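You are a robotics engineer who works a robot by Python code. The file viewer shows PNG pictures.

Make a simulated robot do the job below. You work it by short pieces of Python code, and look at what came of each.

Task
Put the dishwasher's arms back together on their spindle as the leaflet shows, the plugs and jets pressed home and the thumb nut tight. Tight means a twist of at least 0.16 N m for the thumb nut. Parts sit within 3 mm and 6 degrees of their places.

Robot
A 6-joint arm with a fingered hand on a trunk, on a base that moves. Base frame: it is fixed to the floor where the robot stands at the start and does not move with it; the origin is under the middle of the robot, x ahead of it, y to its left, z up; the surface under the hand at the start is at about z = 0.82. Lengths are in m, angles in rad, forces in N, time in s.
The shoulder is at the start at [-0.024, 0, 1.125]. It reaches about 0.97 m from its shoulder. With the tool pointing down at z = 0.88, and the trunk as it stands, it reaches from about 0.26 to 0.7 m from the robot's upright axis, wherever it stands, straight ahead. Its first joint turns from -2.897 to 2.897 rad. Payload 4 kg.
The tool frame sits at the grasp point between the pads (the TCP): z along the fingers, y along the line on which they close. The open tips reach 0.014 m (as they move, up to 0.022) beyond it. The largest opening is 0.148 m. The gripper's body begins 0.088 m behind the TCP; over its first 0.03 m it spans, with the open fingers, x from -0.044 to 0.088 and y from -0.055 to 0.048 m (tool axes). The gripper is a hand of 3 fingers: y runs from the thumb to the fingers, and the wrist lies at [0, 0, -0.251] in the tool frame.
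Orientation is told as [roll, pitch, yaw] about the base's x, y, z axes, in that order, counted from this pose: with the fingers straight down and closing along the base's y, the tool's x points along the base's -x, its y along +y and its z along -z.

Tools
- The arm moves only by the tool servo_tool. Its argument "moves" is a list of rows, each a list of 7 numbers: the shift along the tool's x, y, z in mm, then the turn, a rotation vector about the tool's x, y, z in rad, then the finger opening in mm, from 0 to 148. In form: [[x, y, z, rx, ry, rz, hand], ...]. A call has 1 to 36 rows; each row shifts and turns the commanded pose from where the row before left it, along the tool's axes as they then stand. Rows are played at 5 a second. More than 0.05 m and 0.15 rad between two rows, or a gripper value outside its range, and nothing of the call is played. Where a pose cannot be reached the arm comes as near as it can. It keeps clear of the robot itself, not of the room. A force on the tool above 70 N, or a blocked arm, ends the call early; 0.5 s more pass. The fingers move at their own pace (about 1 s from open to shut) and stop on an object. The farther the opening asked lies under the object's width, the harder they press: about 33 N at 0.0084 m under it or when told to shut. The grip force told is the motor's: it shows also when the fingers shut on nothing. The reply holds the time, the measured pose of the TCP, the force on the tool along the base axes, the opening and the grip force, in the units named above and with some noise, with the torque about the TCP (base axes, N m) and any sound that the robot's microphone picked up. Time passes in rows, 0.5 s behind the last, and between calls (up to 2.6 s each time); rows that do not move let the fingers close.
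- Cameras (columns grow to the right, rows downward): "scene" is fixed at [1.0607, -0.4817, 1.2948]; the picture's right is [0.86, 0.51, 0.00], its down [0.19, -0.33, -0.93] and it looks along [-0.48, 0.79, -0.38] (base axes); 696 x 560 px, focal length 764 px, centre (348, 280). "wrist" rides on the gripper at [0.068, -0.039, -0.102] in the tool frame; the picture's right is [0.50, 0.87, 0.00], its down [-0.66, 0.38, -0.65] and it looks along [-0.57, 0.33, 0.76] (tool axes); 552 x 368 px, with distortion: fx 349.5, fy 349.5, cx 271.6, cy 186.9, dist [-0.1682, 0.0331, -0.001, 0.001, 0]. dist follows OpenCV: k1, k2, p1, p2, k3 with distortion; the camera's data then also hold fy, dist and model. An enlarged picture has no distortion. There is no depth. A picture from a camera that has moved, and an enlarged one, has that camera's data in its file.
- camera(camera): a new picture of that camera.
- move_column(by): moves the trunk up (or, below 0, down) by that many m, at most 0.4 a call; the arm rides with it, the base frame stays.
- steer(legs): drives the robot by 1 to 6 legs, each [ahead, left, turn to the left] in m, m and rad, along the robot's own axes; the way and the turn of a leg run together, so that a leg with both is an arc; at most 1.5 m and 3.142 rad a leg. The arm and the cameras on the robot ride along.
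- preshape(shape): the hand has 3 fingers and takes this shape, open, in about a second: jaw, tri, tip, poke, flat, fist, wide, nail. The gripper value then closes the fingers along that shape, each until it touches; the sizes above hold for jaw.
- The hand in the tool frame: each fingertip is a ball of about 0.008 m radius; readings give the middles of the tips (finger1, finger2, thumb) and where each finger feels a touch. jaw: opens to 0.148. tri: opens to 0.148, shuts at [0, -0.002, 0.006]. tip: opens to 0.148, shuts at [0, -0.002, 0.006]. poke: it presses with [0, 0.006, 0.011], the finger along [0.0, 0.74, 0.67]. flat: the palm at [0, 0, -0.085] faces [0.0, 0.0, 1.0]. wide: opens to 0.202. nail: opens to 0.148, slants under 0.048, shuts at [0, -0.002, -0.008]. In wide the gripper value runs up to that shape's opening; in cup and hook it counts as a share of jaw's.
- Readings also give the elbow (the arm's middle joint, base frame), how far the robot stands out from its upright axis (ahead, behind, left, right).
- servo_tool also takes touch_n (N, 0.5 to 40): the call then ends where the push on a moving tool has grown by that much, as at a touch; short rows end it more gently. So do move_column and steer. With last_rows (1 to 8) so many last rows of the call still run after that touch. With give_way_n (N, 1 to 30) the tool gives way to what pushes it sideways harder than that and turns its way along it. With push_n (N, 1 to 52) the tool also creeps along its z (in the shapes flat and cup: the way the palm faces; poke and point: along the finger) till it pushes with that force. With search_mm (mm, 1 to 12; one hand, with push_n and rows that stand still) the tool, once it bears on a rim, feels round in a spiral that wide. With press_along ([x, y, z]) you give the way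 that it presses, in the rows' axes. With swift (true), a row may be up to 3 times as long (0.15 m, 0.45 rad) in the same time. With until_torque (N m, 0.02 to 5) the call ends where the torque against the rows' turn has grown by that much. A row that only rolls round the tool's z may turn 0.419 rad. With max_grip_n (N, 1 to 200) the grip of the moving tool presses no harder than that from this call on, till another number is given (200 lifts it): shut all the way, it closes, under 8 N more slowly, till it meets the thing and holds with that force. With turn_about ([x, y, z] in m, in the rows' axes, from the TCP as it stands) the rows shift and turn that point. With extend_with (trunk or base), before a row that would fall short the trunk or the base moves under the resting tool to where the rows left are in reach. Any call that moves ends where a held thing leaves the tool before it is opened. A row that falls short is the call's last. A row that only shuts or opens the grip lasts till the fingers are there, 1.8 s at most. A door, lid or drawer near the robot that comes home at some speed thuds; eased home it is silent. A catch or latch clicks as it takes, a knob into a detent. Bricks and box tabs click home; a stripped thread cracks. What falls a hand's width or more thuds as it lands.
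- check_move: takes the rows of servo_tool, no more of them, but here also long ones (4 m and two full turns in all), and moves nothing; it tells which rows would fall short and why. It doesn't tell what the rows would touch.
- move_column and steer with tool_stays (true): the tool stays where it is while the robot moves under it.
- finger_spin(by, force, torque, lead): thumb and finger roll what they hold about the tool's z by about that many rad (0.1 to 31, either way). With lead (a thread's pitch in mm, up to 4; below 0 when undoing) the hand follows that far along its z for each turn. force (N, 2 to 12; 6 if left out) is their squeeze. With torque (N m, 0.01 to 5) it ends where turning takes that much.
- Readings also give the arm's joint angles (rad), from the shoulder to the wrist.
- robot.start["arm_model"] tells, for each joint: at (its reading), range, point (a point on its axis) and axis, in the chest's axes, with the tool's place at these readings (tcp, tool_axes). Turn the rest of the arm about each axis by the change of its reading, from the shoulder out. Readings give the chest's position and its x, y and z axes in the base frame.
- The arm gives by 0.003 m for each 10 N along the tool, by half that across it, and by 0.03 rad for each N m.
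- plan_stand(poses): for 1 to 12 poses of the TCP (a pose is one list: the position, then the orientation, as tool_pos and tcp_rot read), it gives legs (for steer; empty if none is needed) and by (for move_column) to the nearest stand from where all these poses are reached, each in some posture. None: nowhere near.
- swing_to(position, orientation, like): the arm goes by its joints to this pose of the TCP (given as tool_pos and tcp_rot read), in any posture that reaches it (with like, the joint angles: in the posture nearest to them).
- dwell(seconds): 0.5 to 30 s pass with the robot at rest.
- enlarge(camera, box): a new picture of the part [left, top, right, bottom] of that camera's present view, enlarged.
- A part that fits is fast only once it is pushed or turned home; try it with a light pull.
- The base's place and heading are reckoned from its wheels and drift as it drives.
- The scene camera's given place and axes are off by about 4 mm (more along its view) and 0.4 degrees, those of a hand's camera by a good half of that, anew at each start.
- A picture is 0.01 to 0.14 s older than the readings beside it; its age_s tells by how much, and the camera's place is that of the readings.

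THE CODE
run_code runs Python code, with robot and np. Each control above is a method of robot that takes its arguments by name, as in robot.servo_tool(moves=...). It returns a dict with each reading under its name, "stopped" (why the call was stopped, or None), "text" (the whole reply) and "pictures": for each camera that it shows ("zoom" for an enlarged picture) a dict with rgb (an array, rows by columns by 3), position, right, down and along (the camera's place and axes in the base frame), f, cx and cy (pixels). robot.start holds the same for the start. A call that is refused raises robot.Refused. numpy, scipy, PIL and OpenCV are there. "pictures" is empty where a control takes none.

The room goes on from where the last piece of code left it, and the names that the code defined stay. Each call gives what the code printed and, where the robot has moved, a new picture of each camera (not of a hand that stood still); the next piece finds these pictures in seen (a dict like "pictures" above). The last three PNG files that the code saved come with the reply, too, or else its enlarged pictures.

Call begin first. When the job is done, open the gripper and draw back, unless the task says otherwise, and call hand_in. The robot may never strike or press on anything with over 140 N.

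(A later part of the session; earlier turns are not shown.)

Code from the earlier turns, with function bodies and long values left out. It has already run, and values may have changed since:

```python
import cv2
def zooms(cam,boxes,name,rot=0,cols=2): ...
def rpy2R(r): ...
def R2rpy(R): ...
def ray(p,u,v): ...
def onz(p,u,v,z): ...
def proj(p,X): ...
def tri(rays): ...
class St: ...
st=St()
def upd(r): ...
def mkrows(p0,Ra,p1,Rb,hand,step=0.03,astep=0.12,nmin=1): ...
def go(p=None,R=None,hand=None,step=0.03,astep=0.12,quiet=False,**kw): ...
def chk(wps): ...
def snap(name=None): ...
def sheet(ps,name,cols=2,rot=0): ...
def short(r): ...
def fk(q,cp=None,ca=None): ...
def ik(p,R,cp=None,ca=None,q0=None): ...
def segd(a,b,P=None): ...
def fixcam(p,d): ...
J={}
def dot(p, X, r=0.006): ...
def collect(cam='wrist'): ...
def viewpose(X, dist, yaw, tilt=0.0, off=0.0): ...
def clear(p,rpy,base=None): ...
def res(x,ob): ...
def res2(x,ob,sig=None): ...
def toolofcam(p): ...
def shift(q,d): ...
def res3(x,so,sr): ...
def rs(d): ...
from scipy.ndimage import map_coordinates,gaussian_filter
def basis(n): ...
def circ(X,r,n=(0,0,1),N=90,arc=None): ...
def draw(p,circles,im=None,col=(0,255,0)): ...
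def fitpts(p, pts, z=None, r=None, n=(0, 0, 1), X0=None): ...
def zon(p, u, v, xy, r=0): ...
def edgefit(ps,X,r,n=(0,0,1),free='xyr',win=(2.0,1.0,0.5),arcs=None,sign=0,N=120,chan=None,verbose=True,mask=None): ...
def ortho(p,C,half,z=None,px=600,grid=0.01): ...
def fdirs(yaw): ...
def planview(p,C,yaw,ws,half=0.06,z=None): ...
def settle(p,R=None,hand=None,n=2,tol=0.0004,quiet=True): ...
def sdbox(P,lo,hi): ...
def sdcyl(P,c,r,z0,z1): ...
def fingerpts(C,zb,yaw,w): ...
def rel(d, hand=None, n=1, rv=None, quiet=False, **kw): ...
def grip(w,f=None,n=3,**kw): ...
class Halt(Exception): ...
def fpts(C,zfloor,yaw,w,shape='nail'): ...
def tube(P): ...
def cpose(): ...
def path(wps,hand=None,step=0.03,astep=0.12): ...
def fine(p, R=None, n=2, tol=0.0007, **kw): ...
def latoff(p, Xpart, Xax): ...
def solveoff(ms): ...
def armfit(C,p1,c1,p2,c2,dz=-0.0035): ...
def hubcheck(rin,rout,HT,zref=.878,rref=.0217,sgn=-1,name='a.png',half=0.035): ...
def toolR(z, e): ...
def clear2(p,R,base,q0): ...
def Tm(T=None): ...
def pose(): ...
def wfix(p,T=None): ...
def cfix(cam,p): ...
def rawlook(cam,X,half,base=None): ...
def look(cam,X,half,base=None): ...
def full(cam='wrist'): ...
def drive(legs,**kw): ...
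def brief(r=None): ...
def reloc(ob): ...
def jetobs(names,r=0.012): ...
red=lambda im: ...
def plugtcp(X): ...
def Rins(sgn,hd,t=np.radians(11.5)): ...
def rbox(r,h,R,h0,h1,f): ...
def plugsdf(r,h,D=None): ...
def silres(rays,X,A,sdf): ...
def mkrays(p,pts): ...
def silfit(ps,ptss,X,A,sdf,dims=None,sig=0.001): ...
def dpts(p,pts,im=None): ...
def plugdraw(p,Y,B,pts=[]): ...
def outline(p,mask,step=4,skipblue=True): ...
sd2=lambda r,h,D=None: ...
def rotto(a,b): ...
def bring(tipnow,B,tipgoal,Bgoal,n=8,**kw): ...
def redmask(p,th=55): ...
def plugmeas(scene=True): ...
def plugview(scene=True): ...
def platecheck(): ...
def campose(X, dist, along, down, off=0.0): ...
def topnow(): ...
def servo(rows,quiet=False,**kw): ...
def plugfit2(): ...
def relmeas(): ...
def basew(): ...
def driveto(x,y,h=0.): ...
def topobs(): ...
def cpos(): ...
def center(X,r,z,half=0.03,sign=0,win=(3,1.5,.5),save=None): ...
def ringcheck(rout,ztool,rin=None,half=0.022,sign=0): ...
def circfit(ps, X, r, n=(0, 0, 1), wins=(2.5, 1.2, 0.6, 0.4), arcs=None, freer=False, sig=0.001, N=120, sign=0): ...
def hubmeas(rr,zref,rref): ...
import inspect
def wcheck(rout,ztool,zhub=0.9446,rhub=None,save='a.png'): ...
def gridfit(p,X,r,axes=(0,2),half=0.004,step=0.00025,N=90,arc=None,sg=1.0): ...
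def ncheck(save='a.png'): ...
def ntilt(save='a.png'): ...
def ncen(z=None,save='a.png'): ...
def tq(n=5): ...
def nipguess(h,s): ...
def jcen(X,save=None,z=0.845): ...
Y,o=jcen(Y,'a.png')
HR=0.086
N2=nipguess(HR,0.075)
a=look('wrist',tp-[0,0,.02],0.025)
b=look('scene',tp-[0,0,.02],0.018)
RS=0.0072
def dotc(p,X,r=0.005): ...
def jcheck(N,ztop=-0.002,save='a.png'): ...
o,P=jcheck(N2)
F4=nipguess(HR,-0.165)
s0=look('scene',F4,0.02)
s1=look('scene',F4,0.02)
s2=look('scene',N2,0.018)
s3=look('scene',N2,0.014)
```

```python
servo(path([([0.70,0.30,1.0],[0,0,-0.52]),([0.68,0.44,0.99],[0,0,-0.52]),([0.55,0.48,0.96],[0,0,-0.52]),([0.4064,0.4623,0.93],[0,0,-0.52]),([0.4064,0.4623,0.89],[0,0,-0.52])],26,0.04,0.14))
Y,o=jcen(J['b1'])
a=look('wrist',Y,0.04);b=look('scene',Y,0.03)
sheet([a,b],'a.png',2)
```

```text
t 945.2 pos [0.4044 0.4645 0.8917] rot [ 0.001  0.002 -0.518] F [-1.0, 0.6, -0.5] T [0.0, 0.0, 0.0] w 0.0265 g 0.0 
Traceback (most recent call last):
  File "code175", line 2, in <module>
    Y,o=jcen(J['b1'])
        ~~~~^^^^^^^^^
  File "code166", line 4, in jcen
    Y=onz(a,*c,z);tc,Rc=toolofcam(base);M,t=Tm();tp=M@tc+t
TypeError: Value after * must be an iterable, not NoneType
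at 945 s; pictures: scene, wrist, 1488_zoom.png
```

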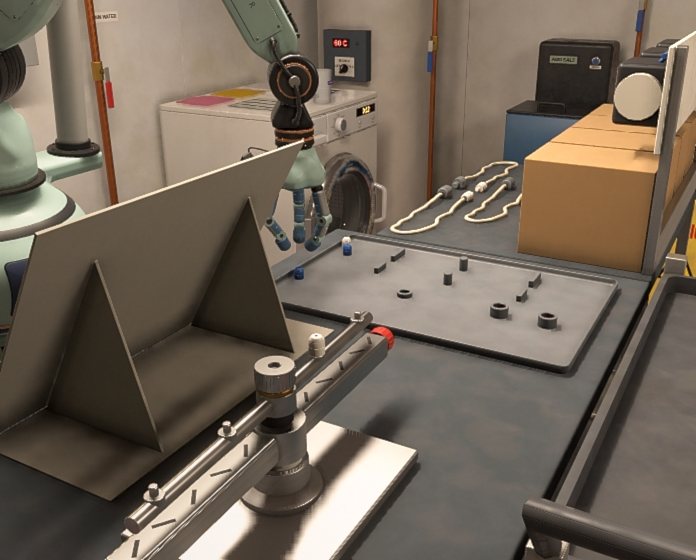

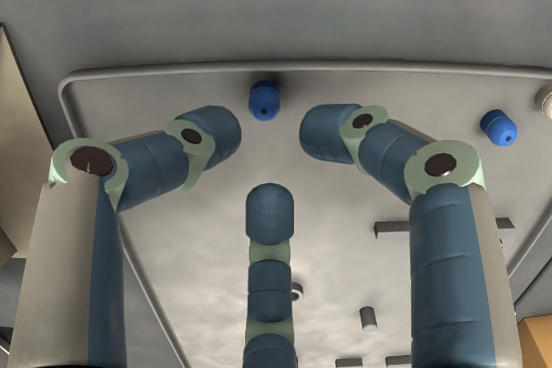

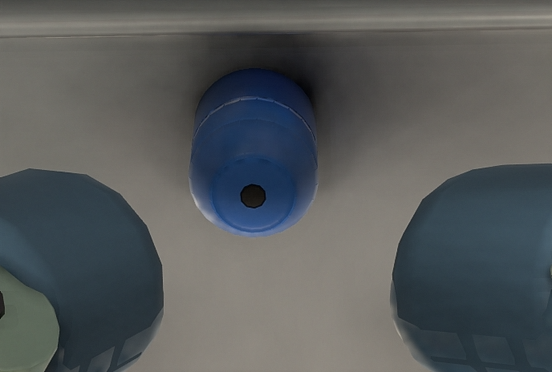

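```python
exec(inspect.getsource(jcen).replace('dot(a,X,0.006)','dotc(a,X,0.007)'))
Y,o=jcen(J['b1'],'b.png')
a=look('wrist',Y-[0.01,0,0.01],0.03);b=look('scene',Y-[0,0,.01],0.03)
L=lambda x,z:np.array([[x,y,z] for y in np.linspace(Y[1]-0.05,Y[1]+0.05,30)])
def dl(p,lines):
    im=p['rgb'].copy()
    for Ln,col in lines:
        for u,v in proj(p,Ln): cv2.circle(im,(int(u),int(v)),1,col,-1)
    return im
ls=[(L(0.39,0.8245),(255,0,0)),(L(0.39,0.833),(0,255,0)),(L(0.385,0.833),(255,255,0))]
sheet([dl(a,ls),dl(b,ls)],'a.png',2)
```

```text
jet [0.4066 0.4596 0.845 ] hand [0.4054 0.4622 0.8913] off [  1.26  -2.6  -46.29]
at 945 s; pictures: b.png, a.png
```

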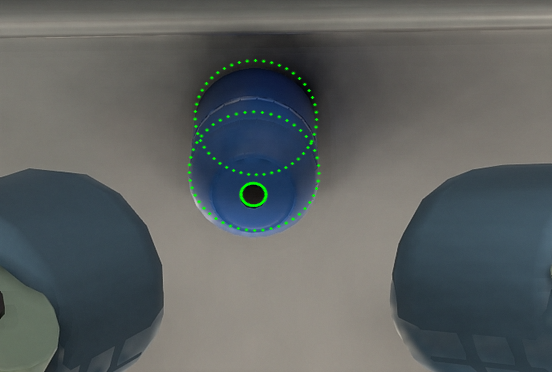

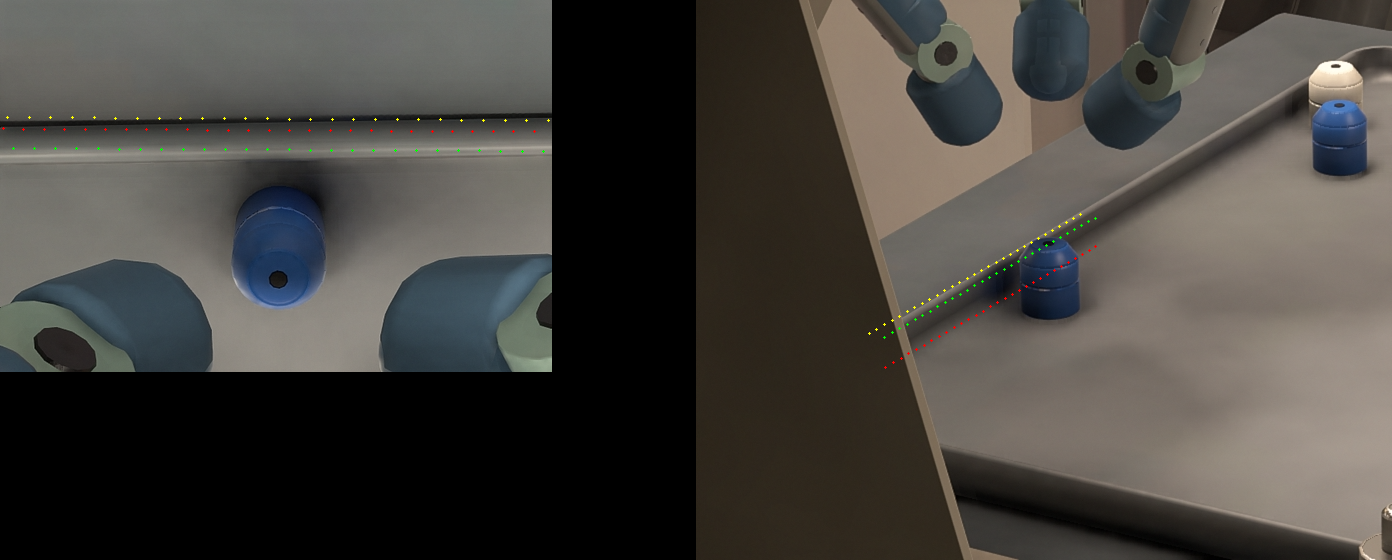

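```python
ZJ=0.8440
rel([o[0]+0.001,o[1],-0.028],hand=22,n=4)
Y,o=jcen(Y,z=ZJ)
rel([o[0]+0.001,o[1],-0.009],n=3,touch_n=1.5)
Y,o=jcen(Y,'a.png',z=ZJ)
print(st.r['fingertips'])
```

```text
t 946.3 pos [0.4069 0.4612 0.8637] rot [ 0.001  0.003 -0.518] F [0.4, -1.1, -0.4] T [0.02, -0.01, 0.01] w 0.023 g 0.0 
jet [0.4069 0.4603 0.844 ] hand [0.4066 0.4597 0.8651] off [  0.34   0.58 -21.08]
t 947.4 pos [0.4079 0.4623 0.8547] rot [ 0.001  0.002 -0.518] F [-0.4, 1.0, -0.8] T [-0.02, 0.02, -0.04] w 0.023 g 0.0 
jet [0.4069 0.461  0.844 ] hand [0.4092 0.4615 0.8542] off [ -2.3   -0.47 -10.18]
[[0.0157, 0.0102, 0.006], [-0.0164, 0.0085, 0.0063], [-0.0001, -0.0187, 0.0056]]
at 947 s; pictures: scene, wrist, a.png
```

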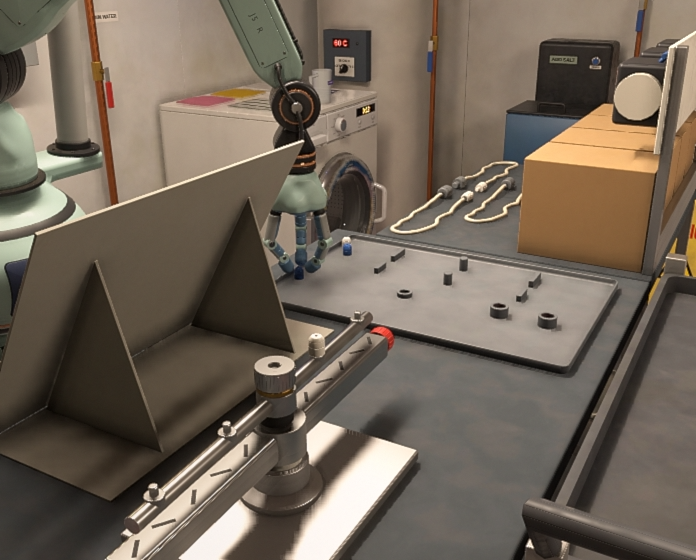

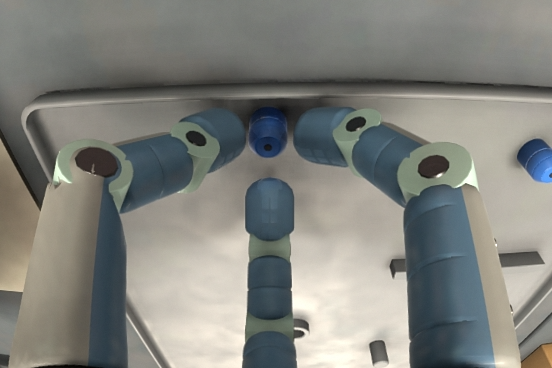

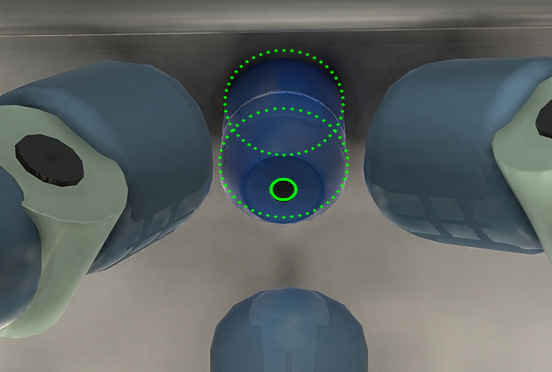

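```python
rel([-0.0014,-0.0004,0],n=2)
rel([0,0,-0.0118],n=10,touch_n=1.5)
Y,o=jcen(Y,'a.png',z=ZJ)
```

```text
t 948.2 pos [0.4062 0.4631 0.8554] rot [ 0.001  0.002 -0.518] F [0.9, 0.2, 0.8] T [0.01, 0.0, 0.01] w 0.023 g 0.0 
t 950.6 pos [0.4068 0.4615 0.8449] rot [ 0.001  0.002 -0.518] F [0.7, -0.5, -0.2] T [0.0, 0.02, 0.01] w 0.0208 g 0.1 STOP stopped in row 9: the force on the tool changed by as much as was asked; the commanded pose now lies on the row's line, as far along as the tool got
    touch : [None, None, [0.0046, -0.0238, 0.0113]]
jet [0.4064 0.4602 0.844 ] hand [0.4074 0.4598 0.844 ] off [-1.01  0.42 -0.04]
at 951 s; pictures: scene, wrist, a.png
```

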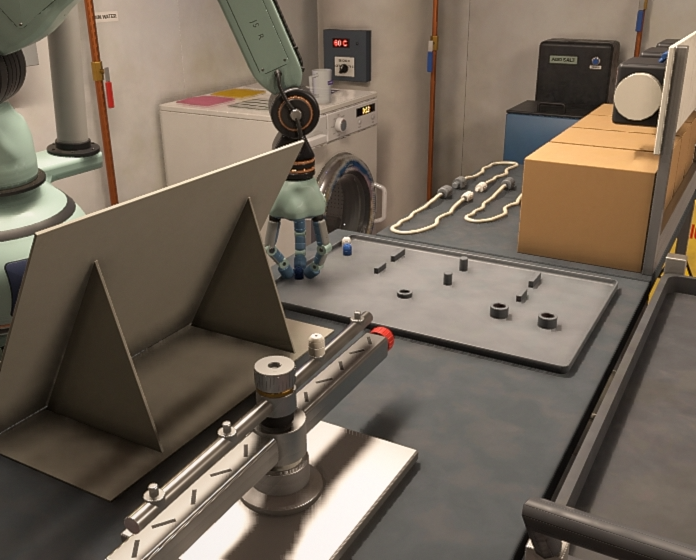

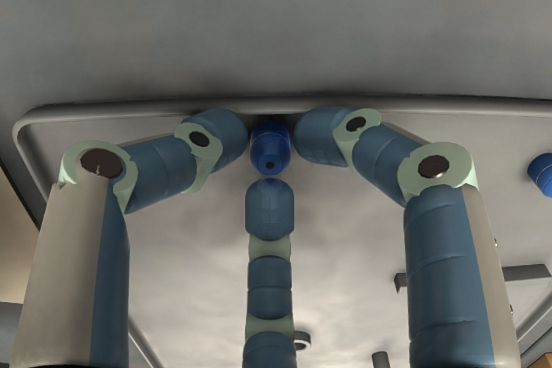

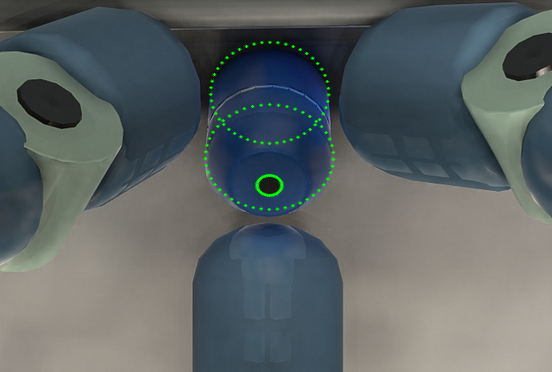

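```python
grip(16,4,n=4)
rel([0,0.0003,-0.002],n=3,touch_n=1.5)
Y,o=jcen(Y,z=ZJ)
grip(0,4,n=6)
grip(0,12,n=3)
rel([0.002,0,0.025],n=5)
upd(robot.dwell(seconds=2));brief()
tp,tR=cpos()
a=look('wrist',tp-[0,0,.005],0.02);b=look('scene',tp,0.02)
sheet([a,b],'a.png',2)
```

```text
t 952.1 pos [0.4067 0.4615 0.8448] rot [ 0.001  0.002 -0.518] F [0.19, -0.23, 0.26] T [0.01, 0.02, 0.0] w 0.0173 g 3.7 
    touch : [[0.0072, 0.0044, 0.0056], [-0.0067, 0.0044, 0.0066], [0.0006, -0.0074, 0.0045]]
t 953.2 pos [0.4056 0.4606 0.8455] rot [ 0.001  0.002 -0.518] F [-0.5, -0.7, 1.3] T [0.0, 0.01, 0.02] w 0.017 g 2.9 STOP stopped in row 3: the force on the tool changed by as much as was asked; the commanded pose now lies on the row's line, as far along as the tool got
    touch : [[0.0069, 0.0037, 0.0053], [-0.0072, 0.0048, 0.0058], [0.0002, -0.0067, 0.0059]]
jet [0.4072 0.4612 0.844 ] hand [0.406  0.4606 0.8448] off [ 1.18  0.51 -0.77]
t 954.5 pos [0.4056 0.4606 0.8455] rot [ 0.001  0.002 -0.518] F [-0.16, 0.01, 0.4] T [0.03, -0.02, 0.02] w 0.0164 g 3.6 
    touch : [[0.0073, 0.005, 0.0055], [-0.0066, 0.004, 0.0048], [0.0001, -0.0078, 0.0051]]
t 955.2 pos [0.4057 0.4606 0.8454] rot [ 0.001  0.002 -0.518] F [-0.03, 0.07, 0.51] T [0.02, 0.02, 0.02] w 0.0164 g 12.1 
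    touch : [[0.0071, 0.0039, 0.0054], [-0.0071, 0.0039, 0.0052], [0.0003, -0.0072, 0.0046]]
t 956.6 pos [0.4098 0.4613 0.8687] rot [ 0.001  0.002 -0.518] F [0.0, 0.4, 0.2] T [0.01, -0.02, 0.03] w 0.0164 g 12.2 
    touch : [[0.0074, 0.0043, 0.0051], [-0.0069, 0.0032, 0.0064], [0.0001, -0.0079, 0.0047]]
t 958.6 pos [0.4099 0.4613 0.8685] rot [ 0.001  0.002 -0.518] F [-0.03, 0.14, 0.04] T [-0.02, 0.0, -0.02] w 0.0161 g 12.0 
    touch : [[0.0066, 0.0045, 0.0058], [-0.0063, 0.0036, 0.0061], [0.0004, -0.0069, 0.0054]]
at 959 s; pictures: scene, wrist, a.png
```

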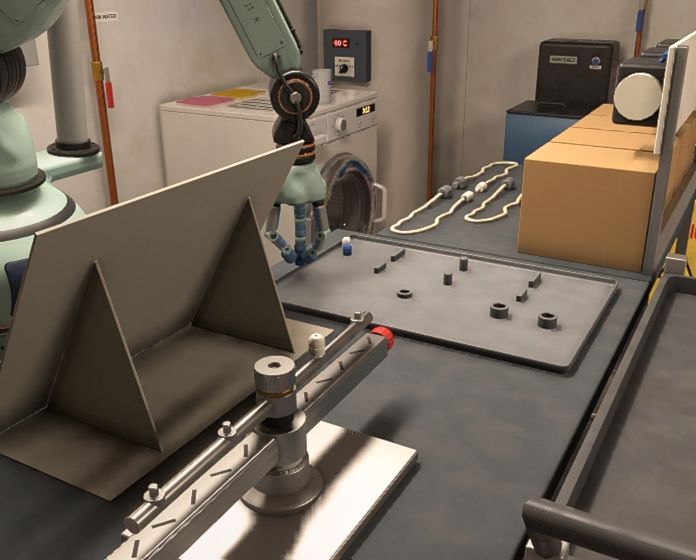

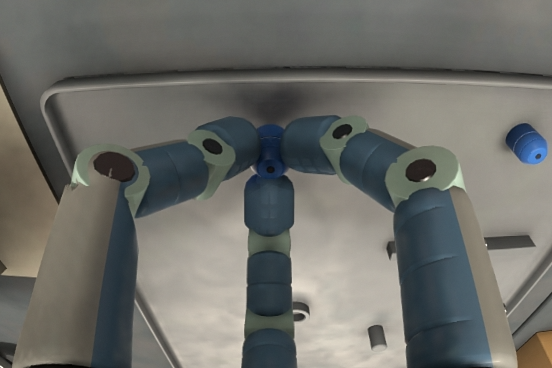

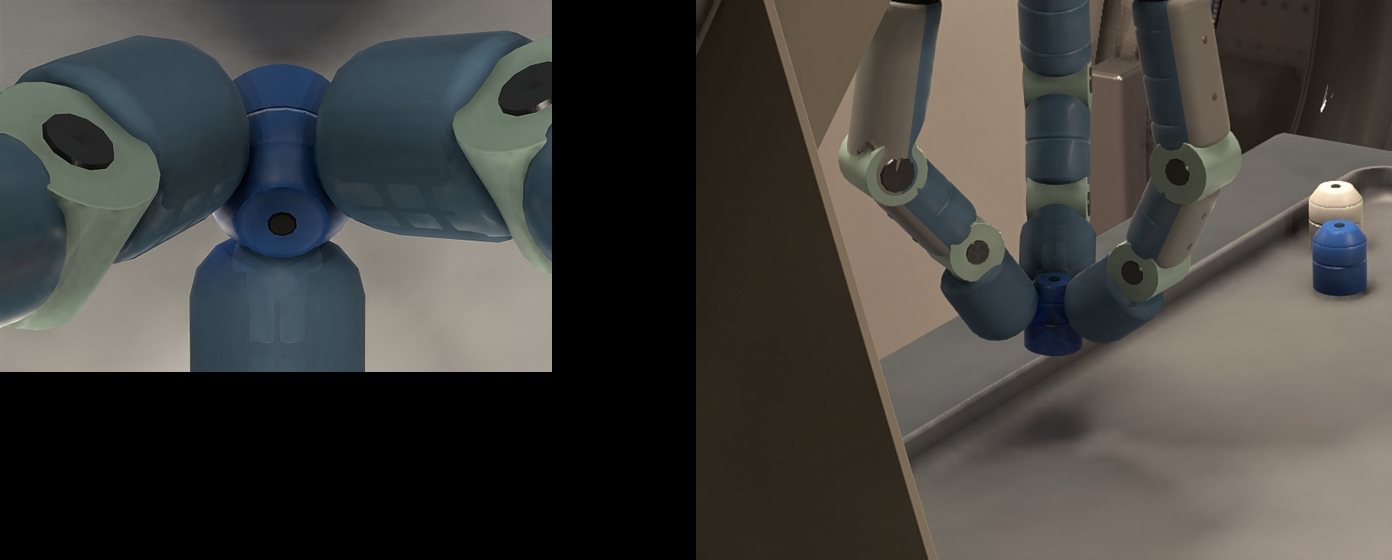

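```python
rel([0.03,0.015,-0.018],n=5)
rel([0,0,-0.009],n=10,touch_n=1.5)
grip(26,n=3)
tp=cpos()[0]
Y,o=jcen(np.r_[tp[:2],ZJ],z=ZJ)
rel([o[0]*.8-0.0005,o[1]*.8,0.8412-(Y-o)[2]],n=4,touch_n=1.5)
Y,o=jcen(Y,'b.png',z=ZJ)
```

```text
t 959.9 pos [0.4369 0.4769 0.8509] rot [-0.001  0.003 -0.518] F [0.4, 1.1, 0.6] T [0.0, 0.01, 0.01] w 0.0161 g 11.9 
    touch : [[0.0067, 0.004, 0.005], [-0.0069, 0.0039, 0.0058], [0.0003, -0.008, 0.0052]]
t 962.5 pos [0.4369 0.4764 0.844 ] rot [ 0.001  0.002 -0.518] F [-0.4, 0.4, 1.2] T [0.0, 0.01, -0.02] w 0.0162 g 12.0 STOP stopped in row 10: the force on the tool changed by as much as was asked; the commanded pose now lies on the row's line, as far along as the tool got
    touch : [[0.0068, 0.0053, 0.0054], [-0.0065, 0.005, 0.0041], [0.0001, -0.0066, 0.0052]]
t 964.1 pos [0.4369 0.4764 0.8437] rot [ 0.001  0.002 -0.518] F [0.08, 0.07, 0.34] T [0.02, 0.0, 0.01] w 0.0264 g 0.0 
jet [0.4393 0.4768 0.844 ] hand [0.439  0.4762 0.8439] off [0.26 0.53 0.13]
t 965.3 pos [0.4389 0.4781 0.8413] rot [ 0.001  0.002 -0.518] F [-0.2, 0.0, -0.5] T [0.01, 0.02, -0.02] w 0.0265 g 0.1 
jet [0.4429 0.4812 0.844 ] hand [0.4385 0.4764 0.841 ] off [4.41 4.88 2.97]
at 965 s; pictures: scene, wrist, b.png
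```

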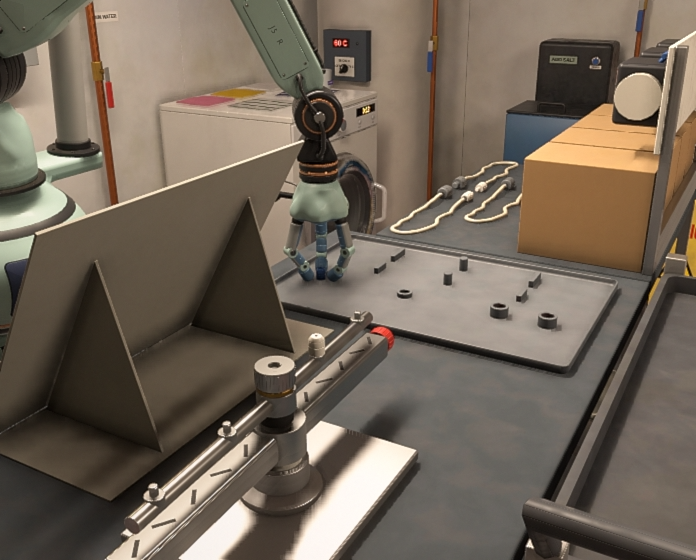

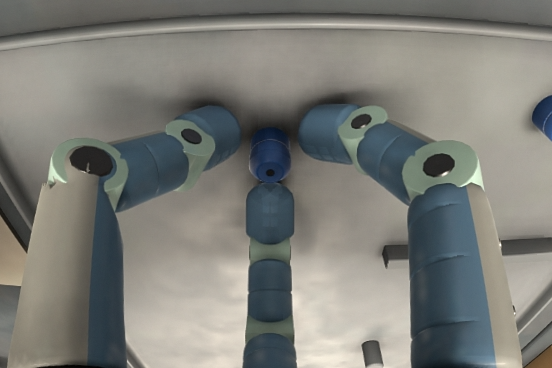

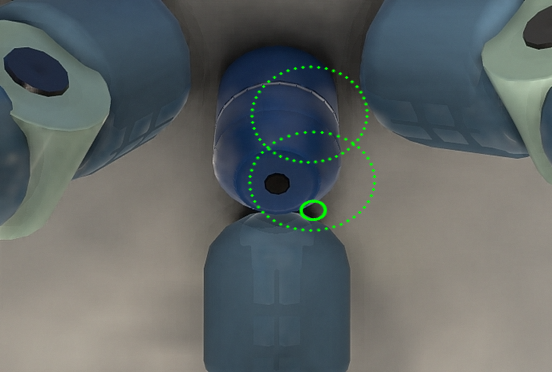

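```python
def dotc(p,X,r=0.005):
    u,v=proj(p,X);s=p['f']/np.linalg.norm(X-p['position']);g=gaussian_filter(p['rgb'].astype(float).max(2),s*0.0003)
    ts=np.linspace(0,2*np.pi,12,endpoint=False);ring=proj(p,X+0.0023*np.c_[np.cos(ts),np.sin(ts),0*ts])-[u,v]
    w=int(r*s);yy,xx=np.mgrid[int(v)-w:int(v)+w+1,int(u)-w:int(u)+w+1].astype(float)
    c=map_coordinates(g,[yy,xx],order=1,mode='nearest')
    m=np.min([map_coordinates(g,[yy+d[1],xx+d[0]],order=1,mode='nearest') for d in ring],0)
    sc=(m-c)/(m+10);k=sc>0.75*sc.max()
    n,lab=cv2.connectedComponents(k.astype(np.uint8));k=lab==lab.flat[sc.argmax()]
    return np.array([xx[k].mean(),yy[k].mean()])
Y,o=jcen([0.4393,0.4768,ZJ],z=ZJ)
grip(0,4,n=6)
grip(0,12,n=3)
rel([0,0,0.025],n=5)
upd(robot.dwell(seconds=1));brief()
N1=nipguess(0.068,0.165);print(N1)
servo(path([([0.45,0.48,0.93],[0,0,-0.52]),([0.56,0.48,0.96],[0,0,-0.52]),([0.68,0.44,0.99],[0,0,-0.52]),([0.695,0.30,1.0],[0,0,-0.52]),([N1[0],N1[1],1.0],[0,0,-0.52]),([N1[0],N1[1],0.983],[0,0,-0.52])],None,0.03,0.12))
o,P=jcheck(N1)
```

```text
jet [0.4387 0.4768 0.844 ] hand [0.4385 0.4764 0.841 ] off [0.17 0.43 2.97]
t 967.0 pos [0.4388 0.4781 0.8414] rot [ 0.001  0.002 -0.518] F [0.03, 0.04, 0.09] T [0.03, -0.03, 0.01] w 0.0136 g 4.2 
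    touch : [[0.0063, 0.0049, 0.0054], [-0.0076, 0.0045, 0.0058], [-0.0005, -0.0082, 0.0057]]
t 967.7 pos [0.4389 0.4781 0.8414] rot [ 0.001  0.002 -0.518] F [0.06, 0.22, 0.22] T [-0.02, 0.03, -0.02] w 0.0131 g 12.0 
    touch : [[0.0055, 0.0036, 0.006], [-0.0088, 0.0042, 0.0055], [-0.0013, -0.0087, 0.0048]]
t 969.1 pos [0.4384 0.4775 0.8672] rot [ 0.001  0.002 -0.518] F [0.3, 0.1, -1.1] T [0.01, -0.01, 0.01] w 0.0131 g 11.8 
    touch : [[0.0059, 0.0042, 0.0058], [-0.0086, 0.0035, 0.006], [-0.0006, -0.0076, 0.0051]]
t 970.1 pos [0.4385 0.4775 0.8669] rot [ 0.001  0.002 -0.518] F [-0.01, 0.0, -0.14] T [-0.03, 0.03, -0.01] w 0.0131 g 12.2 
    touch : [[0.006, 0.0046, 0.0065], [-0.0082, 0.0037, 0.0058], [-0.0011, -0.0076, 0.005]]
[0.6897 0.1591 0.9515]
t 975.1 pos [0.6917 0.1634 0.983 ] rot [ 0.001  0.003 -0.518] F [-0.2, -0.2, -0.4] T [-0.02, 0.02, 0.01] w 0.0134 g 11.8 
    touch : [[0.0059, 0.0026, 0.0054], [-0.0083, 0.0041, 0.0054], [-0.0015, -0.0077, 0.0057]]
hand [0.6919 0.1636 0.9819] jet top [0.6934 0.1637 0.9862] [0.29, 0.29] seat [0.6897 0.1589 0.9437] [0.6903 0.1591 0.9435]
offset mm [3.307  4.6262] lateral [-4.6326  5.1609]
at 975 s; pictures: scene, wrist, a.png
```

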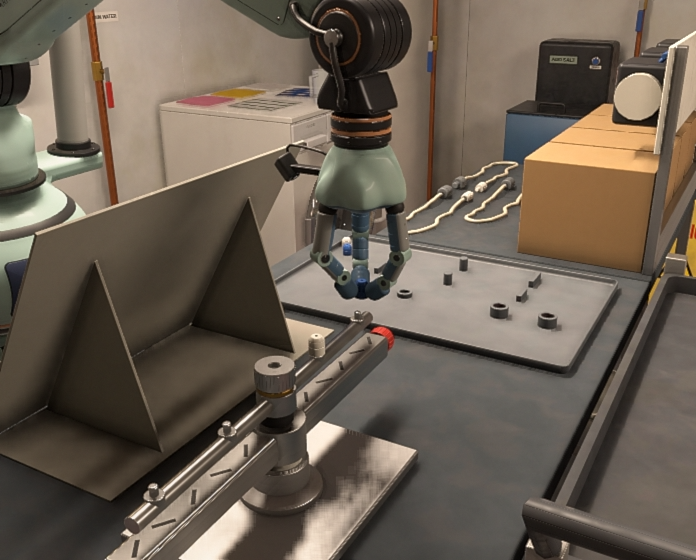

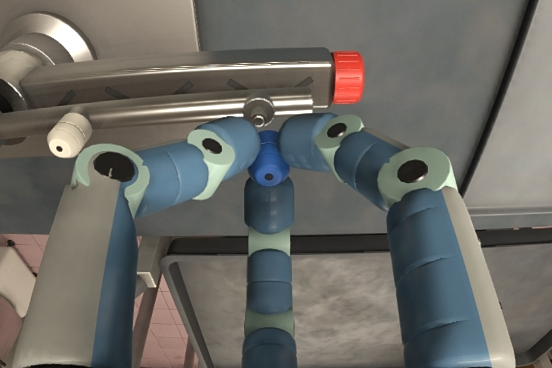

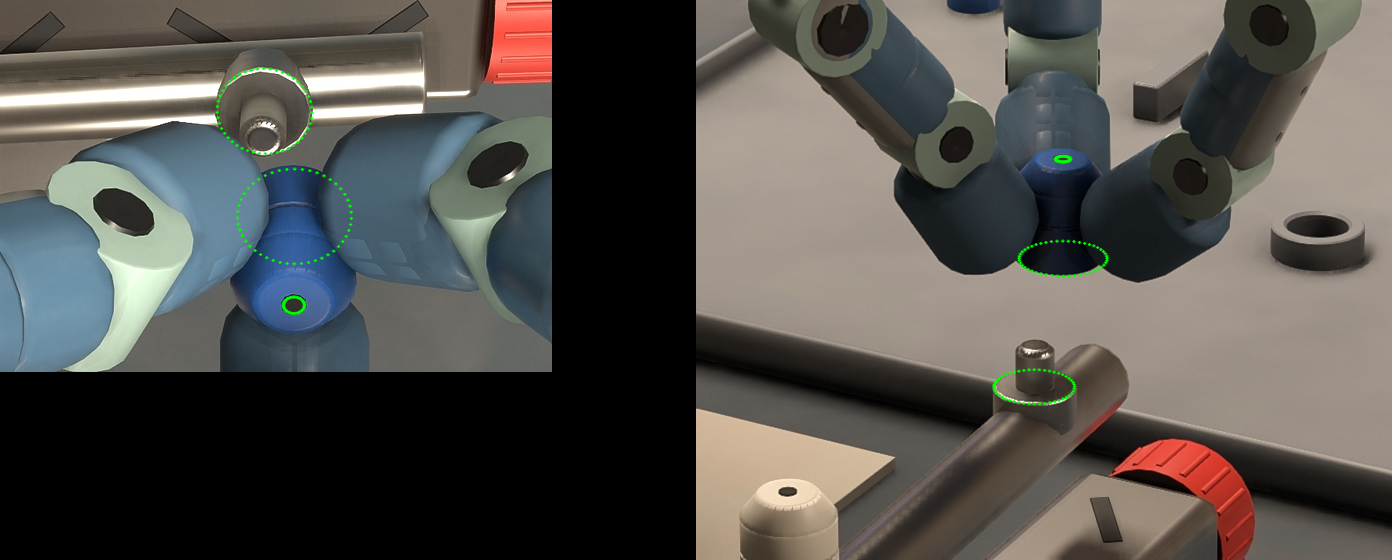

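```python
N1=np.array([0.690,0.159,0.9515])
rel([-o[0],-o[1],-0.008],n=4,touch_n=1.5)
o,P=jcheck(N1,ztop=-0.003,save='b.png')
rel([-o[0],-o[1],0.9745-P[2]],n=3,touch_n=1.5)
o,P=jcheck(N1,ztop=-0.003)
```

```text
t 976.2 pos [0.6882 0.1572 0.975 ] rot [ 0.001  0.003 -0.518] F [0.3, 0.1, 0.3] T [0.02, 0.04, 0.02] w 0.0134 g 11.9 
    touch : [[0.0063, 0.0028, 0.006], [-0.0075, 0.0041, 0.0057], [-0.0014, -0.0085, 0.0047]]
hand [0.6885 0.1559 0.976 ] jet top [0.6909 0.156  0.9791] [0.38, 0.38] seat [0.69   0.158  0.9437] [0.6908 0.159  0.9439]
offset mm [ 0.0342 -2.2129] lateral [ 2.2129 -1.079 ]
t 977.3 pos [0.6879 0.1564 0.9706] rot [ 0.001  0.002 -0.518] F [0.5, -0.4, -0.8] T [0.02, -0.02, 0.02] w 0.0135 g 8.3 
    touch : [[0.0059, 0.0045, 0.0059], [-0.0073, 0.0035, 0.0058], [-0.0006, -0.008, 0.0054]]
hand [0.6886 0.1566 0.9713] jet top [0.6902 0.1565 0.9751] [0.05, 0.05] seat [0.6914 0.1578 0.9437] [0.6908 0.159  0.9439]
offset mm [-1.3563 -1.244 ] lateral [ 1.2486 -1.7974]
at 977 s; pictures: scene, wrist, b.png, a.png
```

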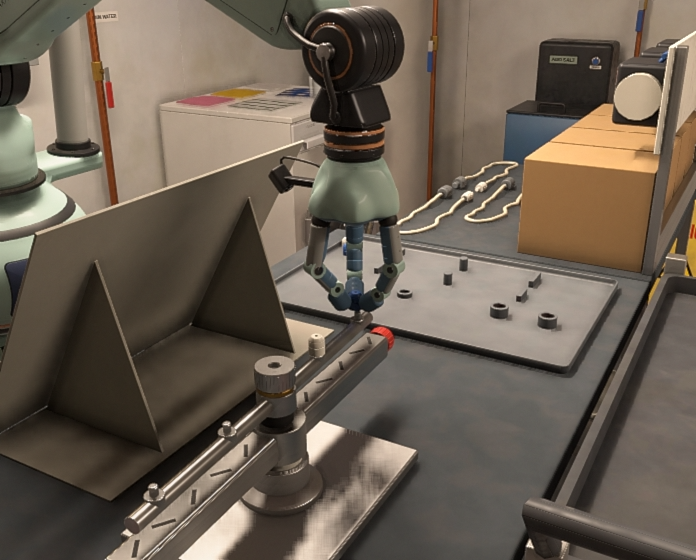

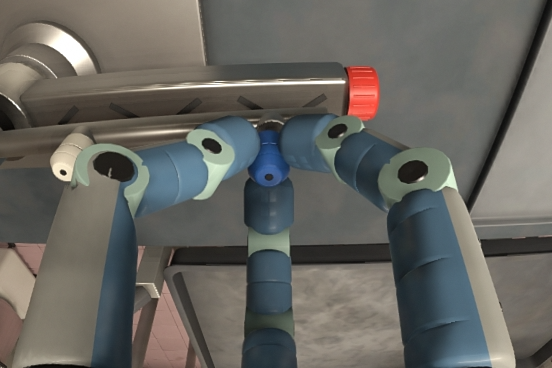

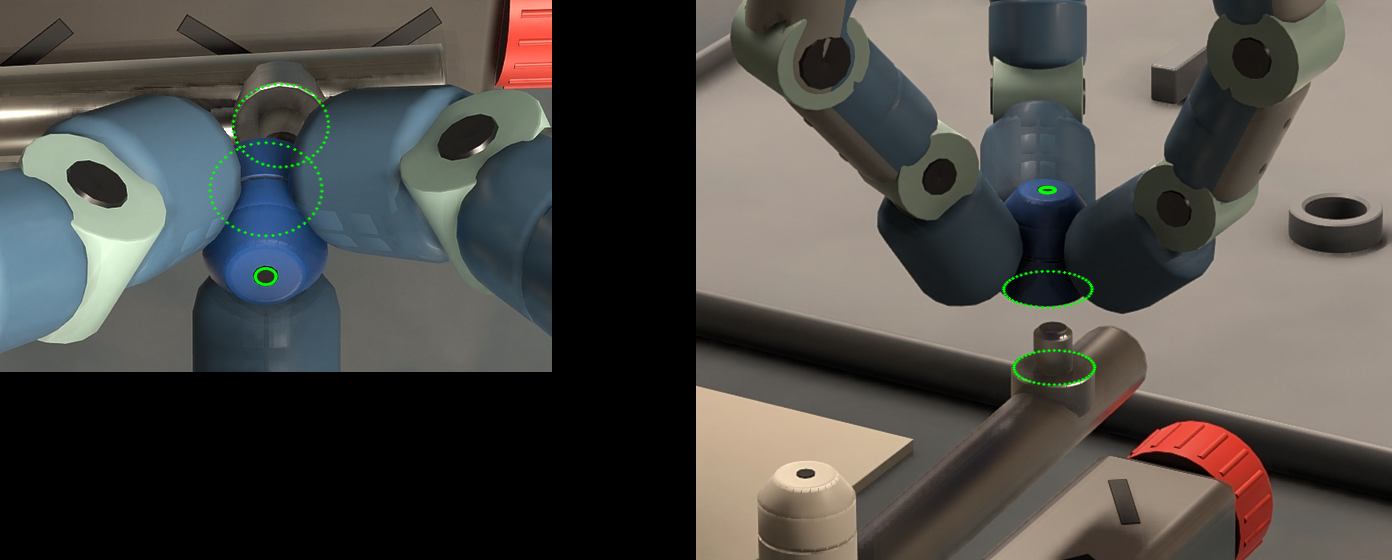

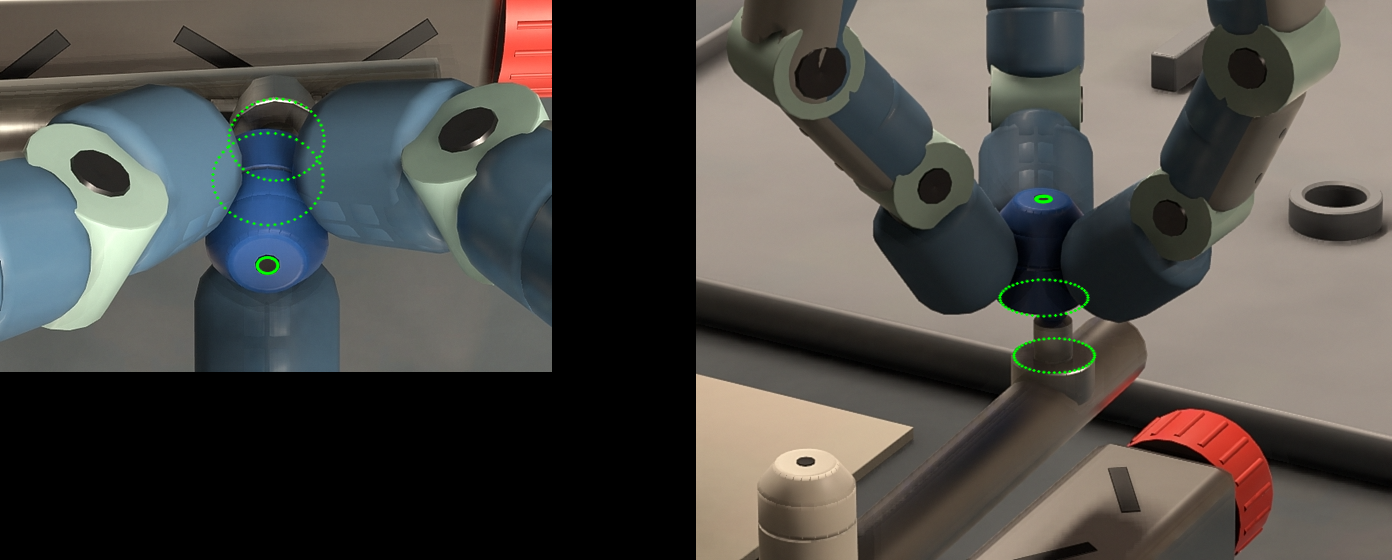

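```python
for i in range(4):
    rel([-o[0]*.9,-o[1]*.9,0],n=2,quiet=True)
    o,P=jcheck(N1,ztop=-0.003)
    if np.linalg.norm(o)<0.0005: break
```

```text
hand [0.6895 0.1593 0.97  ] jet top [0.6913 0.1592 0.9735] [0.12, 0.12] seat [0.69   0.1588 0.9437] [0.6904 0.159  0.9437]
offset mm [0.6287 0.4755] lateral [-0.476   0.7821]
hand [0.6882 0.157  0.9702] jet top [0.6904 0.1574 0.9744] [0.74, 0.74] seat [0.6896 0.1582 0.9437] [0.6908 0.159  0.9439]
offset mm [ 0.1536 -1.2879] lateral [ 1.2875 -0.5114]
hand [0.6881 0.1587 0.9729] jet top [0.6914 0.1587 0.9748] [0.07, 0.07] seat [0.6906 0.1582 0.9437] [0.6904 0.159  0.9437]
offset mm [0.6786 0.497 ] lateral [-0.4973  0.8361]
hand [0.6887 0.159  0.9699] jet top [0.691  0.1592 0.9734] [0.38, 0.38] seat [0.6906 0.1582 0.9437] [0.6906 0.159  0.9439]
offset mm [0.4769 0.7526] lateral [-0.7537  0.7888]
at 980 s; pictures: scene, wrist, a.png
```

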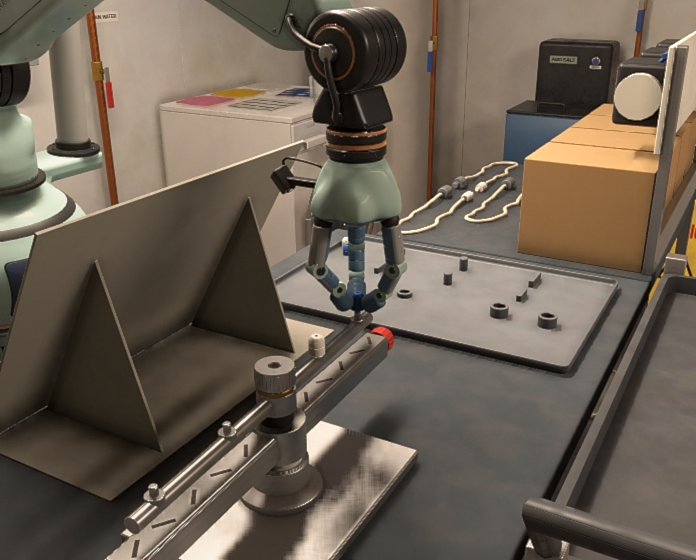

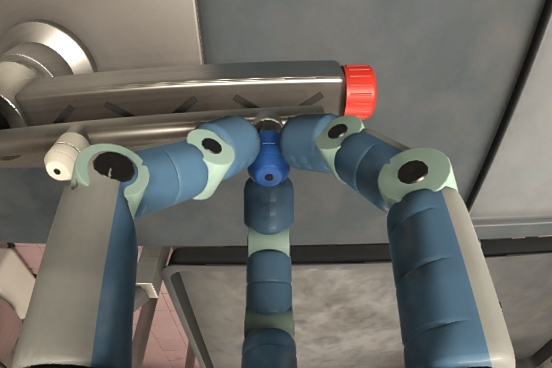

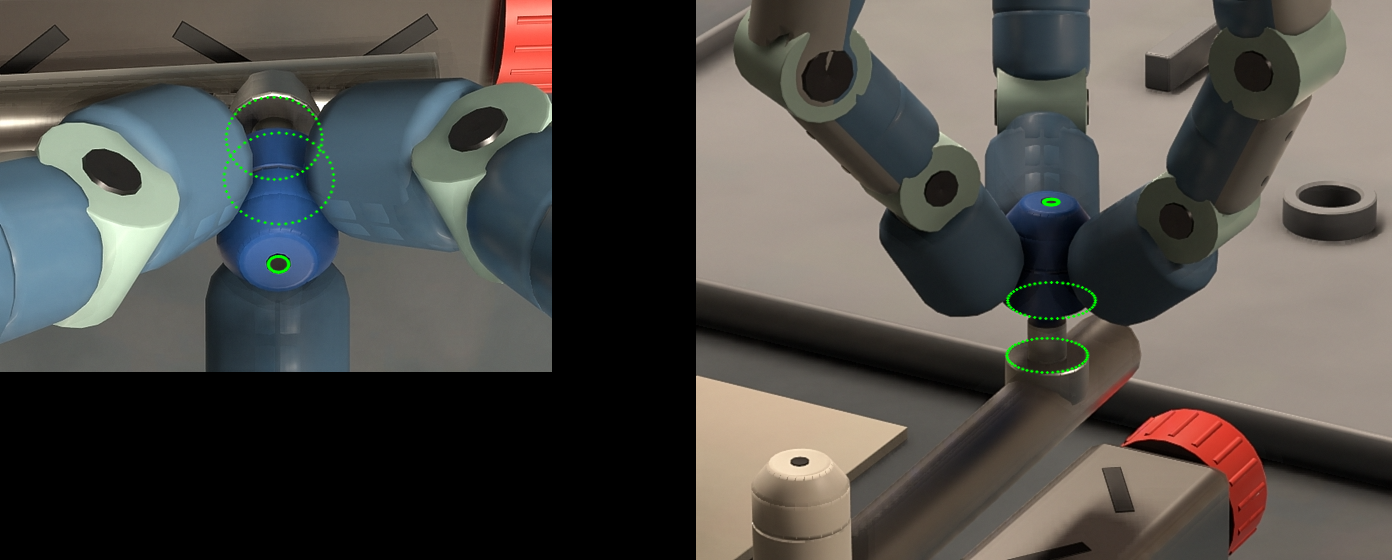

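```python
rel([0,-0.0002,-0.008],n=10,touch_n=3)
o,P=jcheck(N1,ztop=-0.003)
```

```text
t 982.0 pos [0.6886 0.159  0.9633] rot [ 0.001  0.002 -0.518] F [0.4, 0.2, 0.0] T [-0.02, -0.04, -0.01] w 0.0135 g 8.7 
    touch : [[0.0061, 0.0034, 0.0057], [-0.0075, 0.0033, 0.0062], [-0.0011, -0.0081, 0.0056]]
hand [0.689  0.159  0.9624] jet top [0.6906 0.1593 0.9663] [0.19, 0.19] seat [0.6896 0.1584 0.9437] [0.6902 0.159  0.9437]
offset mm [0.3263 0.7826] lateral [-0.782   0.6736]
at 982 s; pictures: scene, wrist, a.png
```

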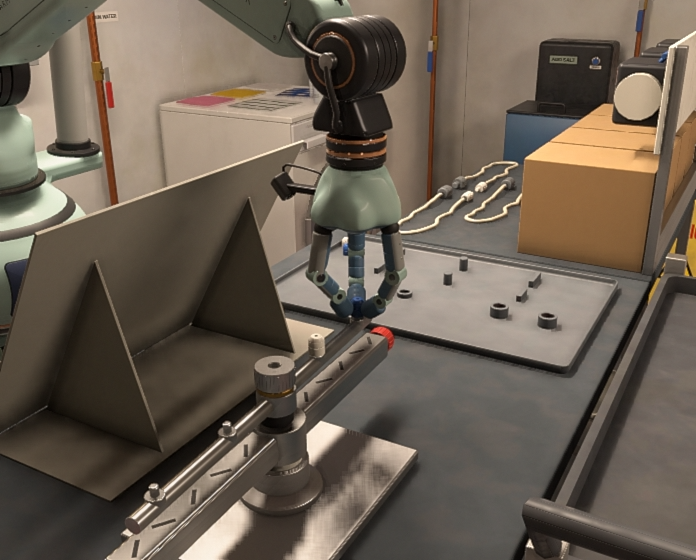

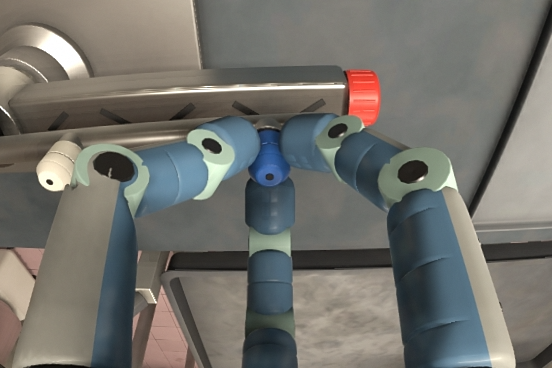

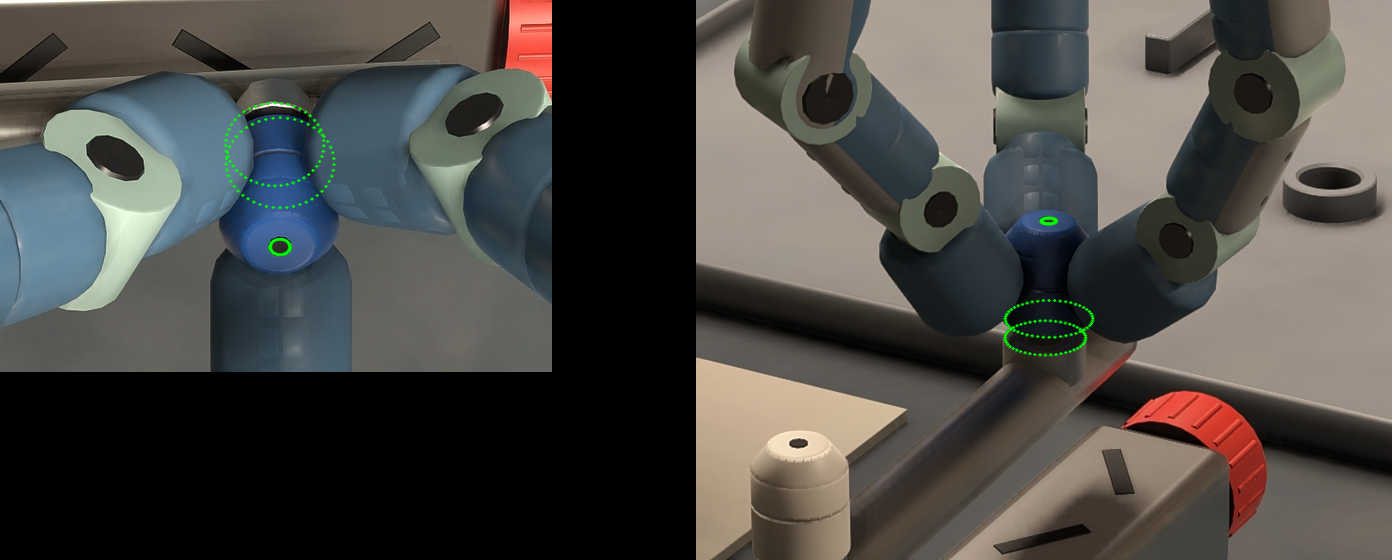

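```python
def press(maxn=14,step=0.0012,lim=8):
    for i in range(maxn):
        r=servo([[0,0,step*500,0,0,0,0]]*2+[[0,0,0,0,0,0,0]]*2,quiet=True)
        print(i,pose()[0],r.get('mean force'),r['wrist_torque'],r['width'],r['gripper_force'],r.get('heard'))
        if r.get('heard') or r['mean force'][2]>lim: break
grip(0,22,n=3)
press()
o,P=jcheck(N1,ztop=-0.003)
```

```text
t 982.7 pos [0.6886 0.159  0.9633] rot [ 0.001  0.002 -0.518] F [-0.02, 0.23, -0.17] T [-0.02, 0.0, -0.04] w 0.0134 g 15.4 
    touch : [[0.0069, 0.0042, 0.0053], [-0.0078, 0.004, 0.005], [-0.0012, -0.0086, 0.0048]]
0 [0.6886 0.1597 0.961 ] [0.04, 0.24, 0.17] [0.04, 0.01, -0.02] 0.0133 15.6 None
1 [0.6881 0.1597 0.9594] [0.3, 0.33, -0.18] [-0.06, -0.01, 0.0] 0.0133 15.5 None
2 [0.6875 0.1591 0.9584] [0.36, 0.22, 0.12] [0.01, -0.02, 0.04] 0.0133 15.7 None
3 [0.6885 0.1592 0.9571] [0.07, -0.09, 0.02] [-0.01, 0.0, 0.03] 0.0133 15.8 None
4 [0.6887 0.1592 0.955 ] [0.1, 0.52, 0.34] [-0.02, -0.02, 0.02] 0.0133 15.6 None
5 [0.6891 0.1577 0.9554] [-0.23, 0.0, -0.16] [0.02, 0.01, -0.01] 0.0133 15.4 None
6 [0.6883 0.1589 0.9544] [-0.09, 0.15, 0.52] [0.05, -0.02, 0.06] 0.0133 14.8 None
7 [0.6883 0.1589 0.9544] [-0.33, -0.07, 0.48] [-0.02, -0.01, -0.01] 0.0133 15.5 None
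8 [0.6869 0.1586 0.953 ] [0.62, -0.47, 0.97] [-0.04, -0.01, 0.02] 0.0133 15.3 None
t 992.2 pos [0.6871 0.1577 0.9513] rot [ 0.001  0.002 -0.518] F [-0.11, 1.13, 2.11] T [0.02, -0.03, -0.01] w 0.0135 g 22.5 
    touch : [[0.006, 0.0039, 0.0047], [-0.0078, 0.0048, 0.0052], [-0.0007, -0.0067, 0.0043]]
    heard : snap
9 [0.6871 0.1577 0.9513] [-0.11, 1.13, 2.11] [0.02, -0.03, -0.01] 0.0135 22.5 snap
hand [0.6882 0.1578 0.9521] jet top [0.6907 0.1587 0.9557] [0.08, 0.08] seat [0.694  0.1596 0.9437] [0.6866 0.159  0.9477]
offset mm [ 4.4876 -0.9148] lateral [0.9375 3.4292]
at 992 s; pictures: scene, wrist, a.png
```

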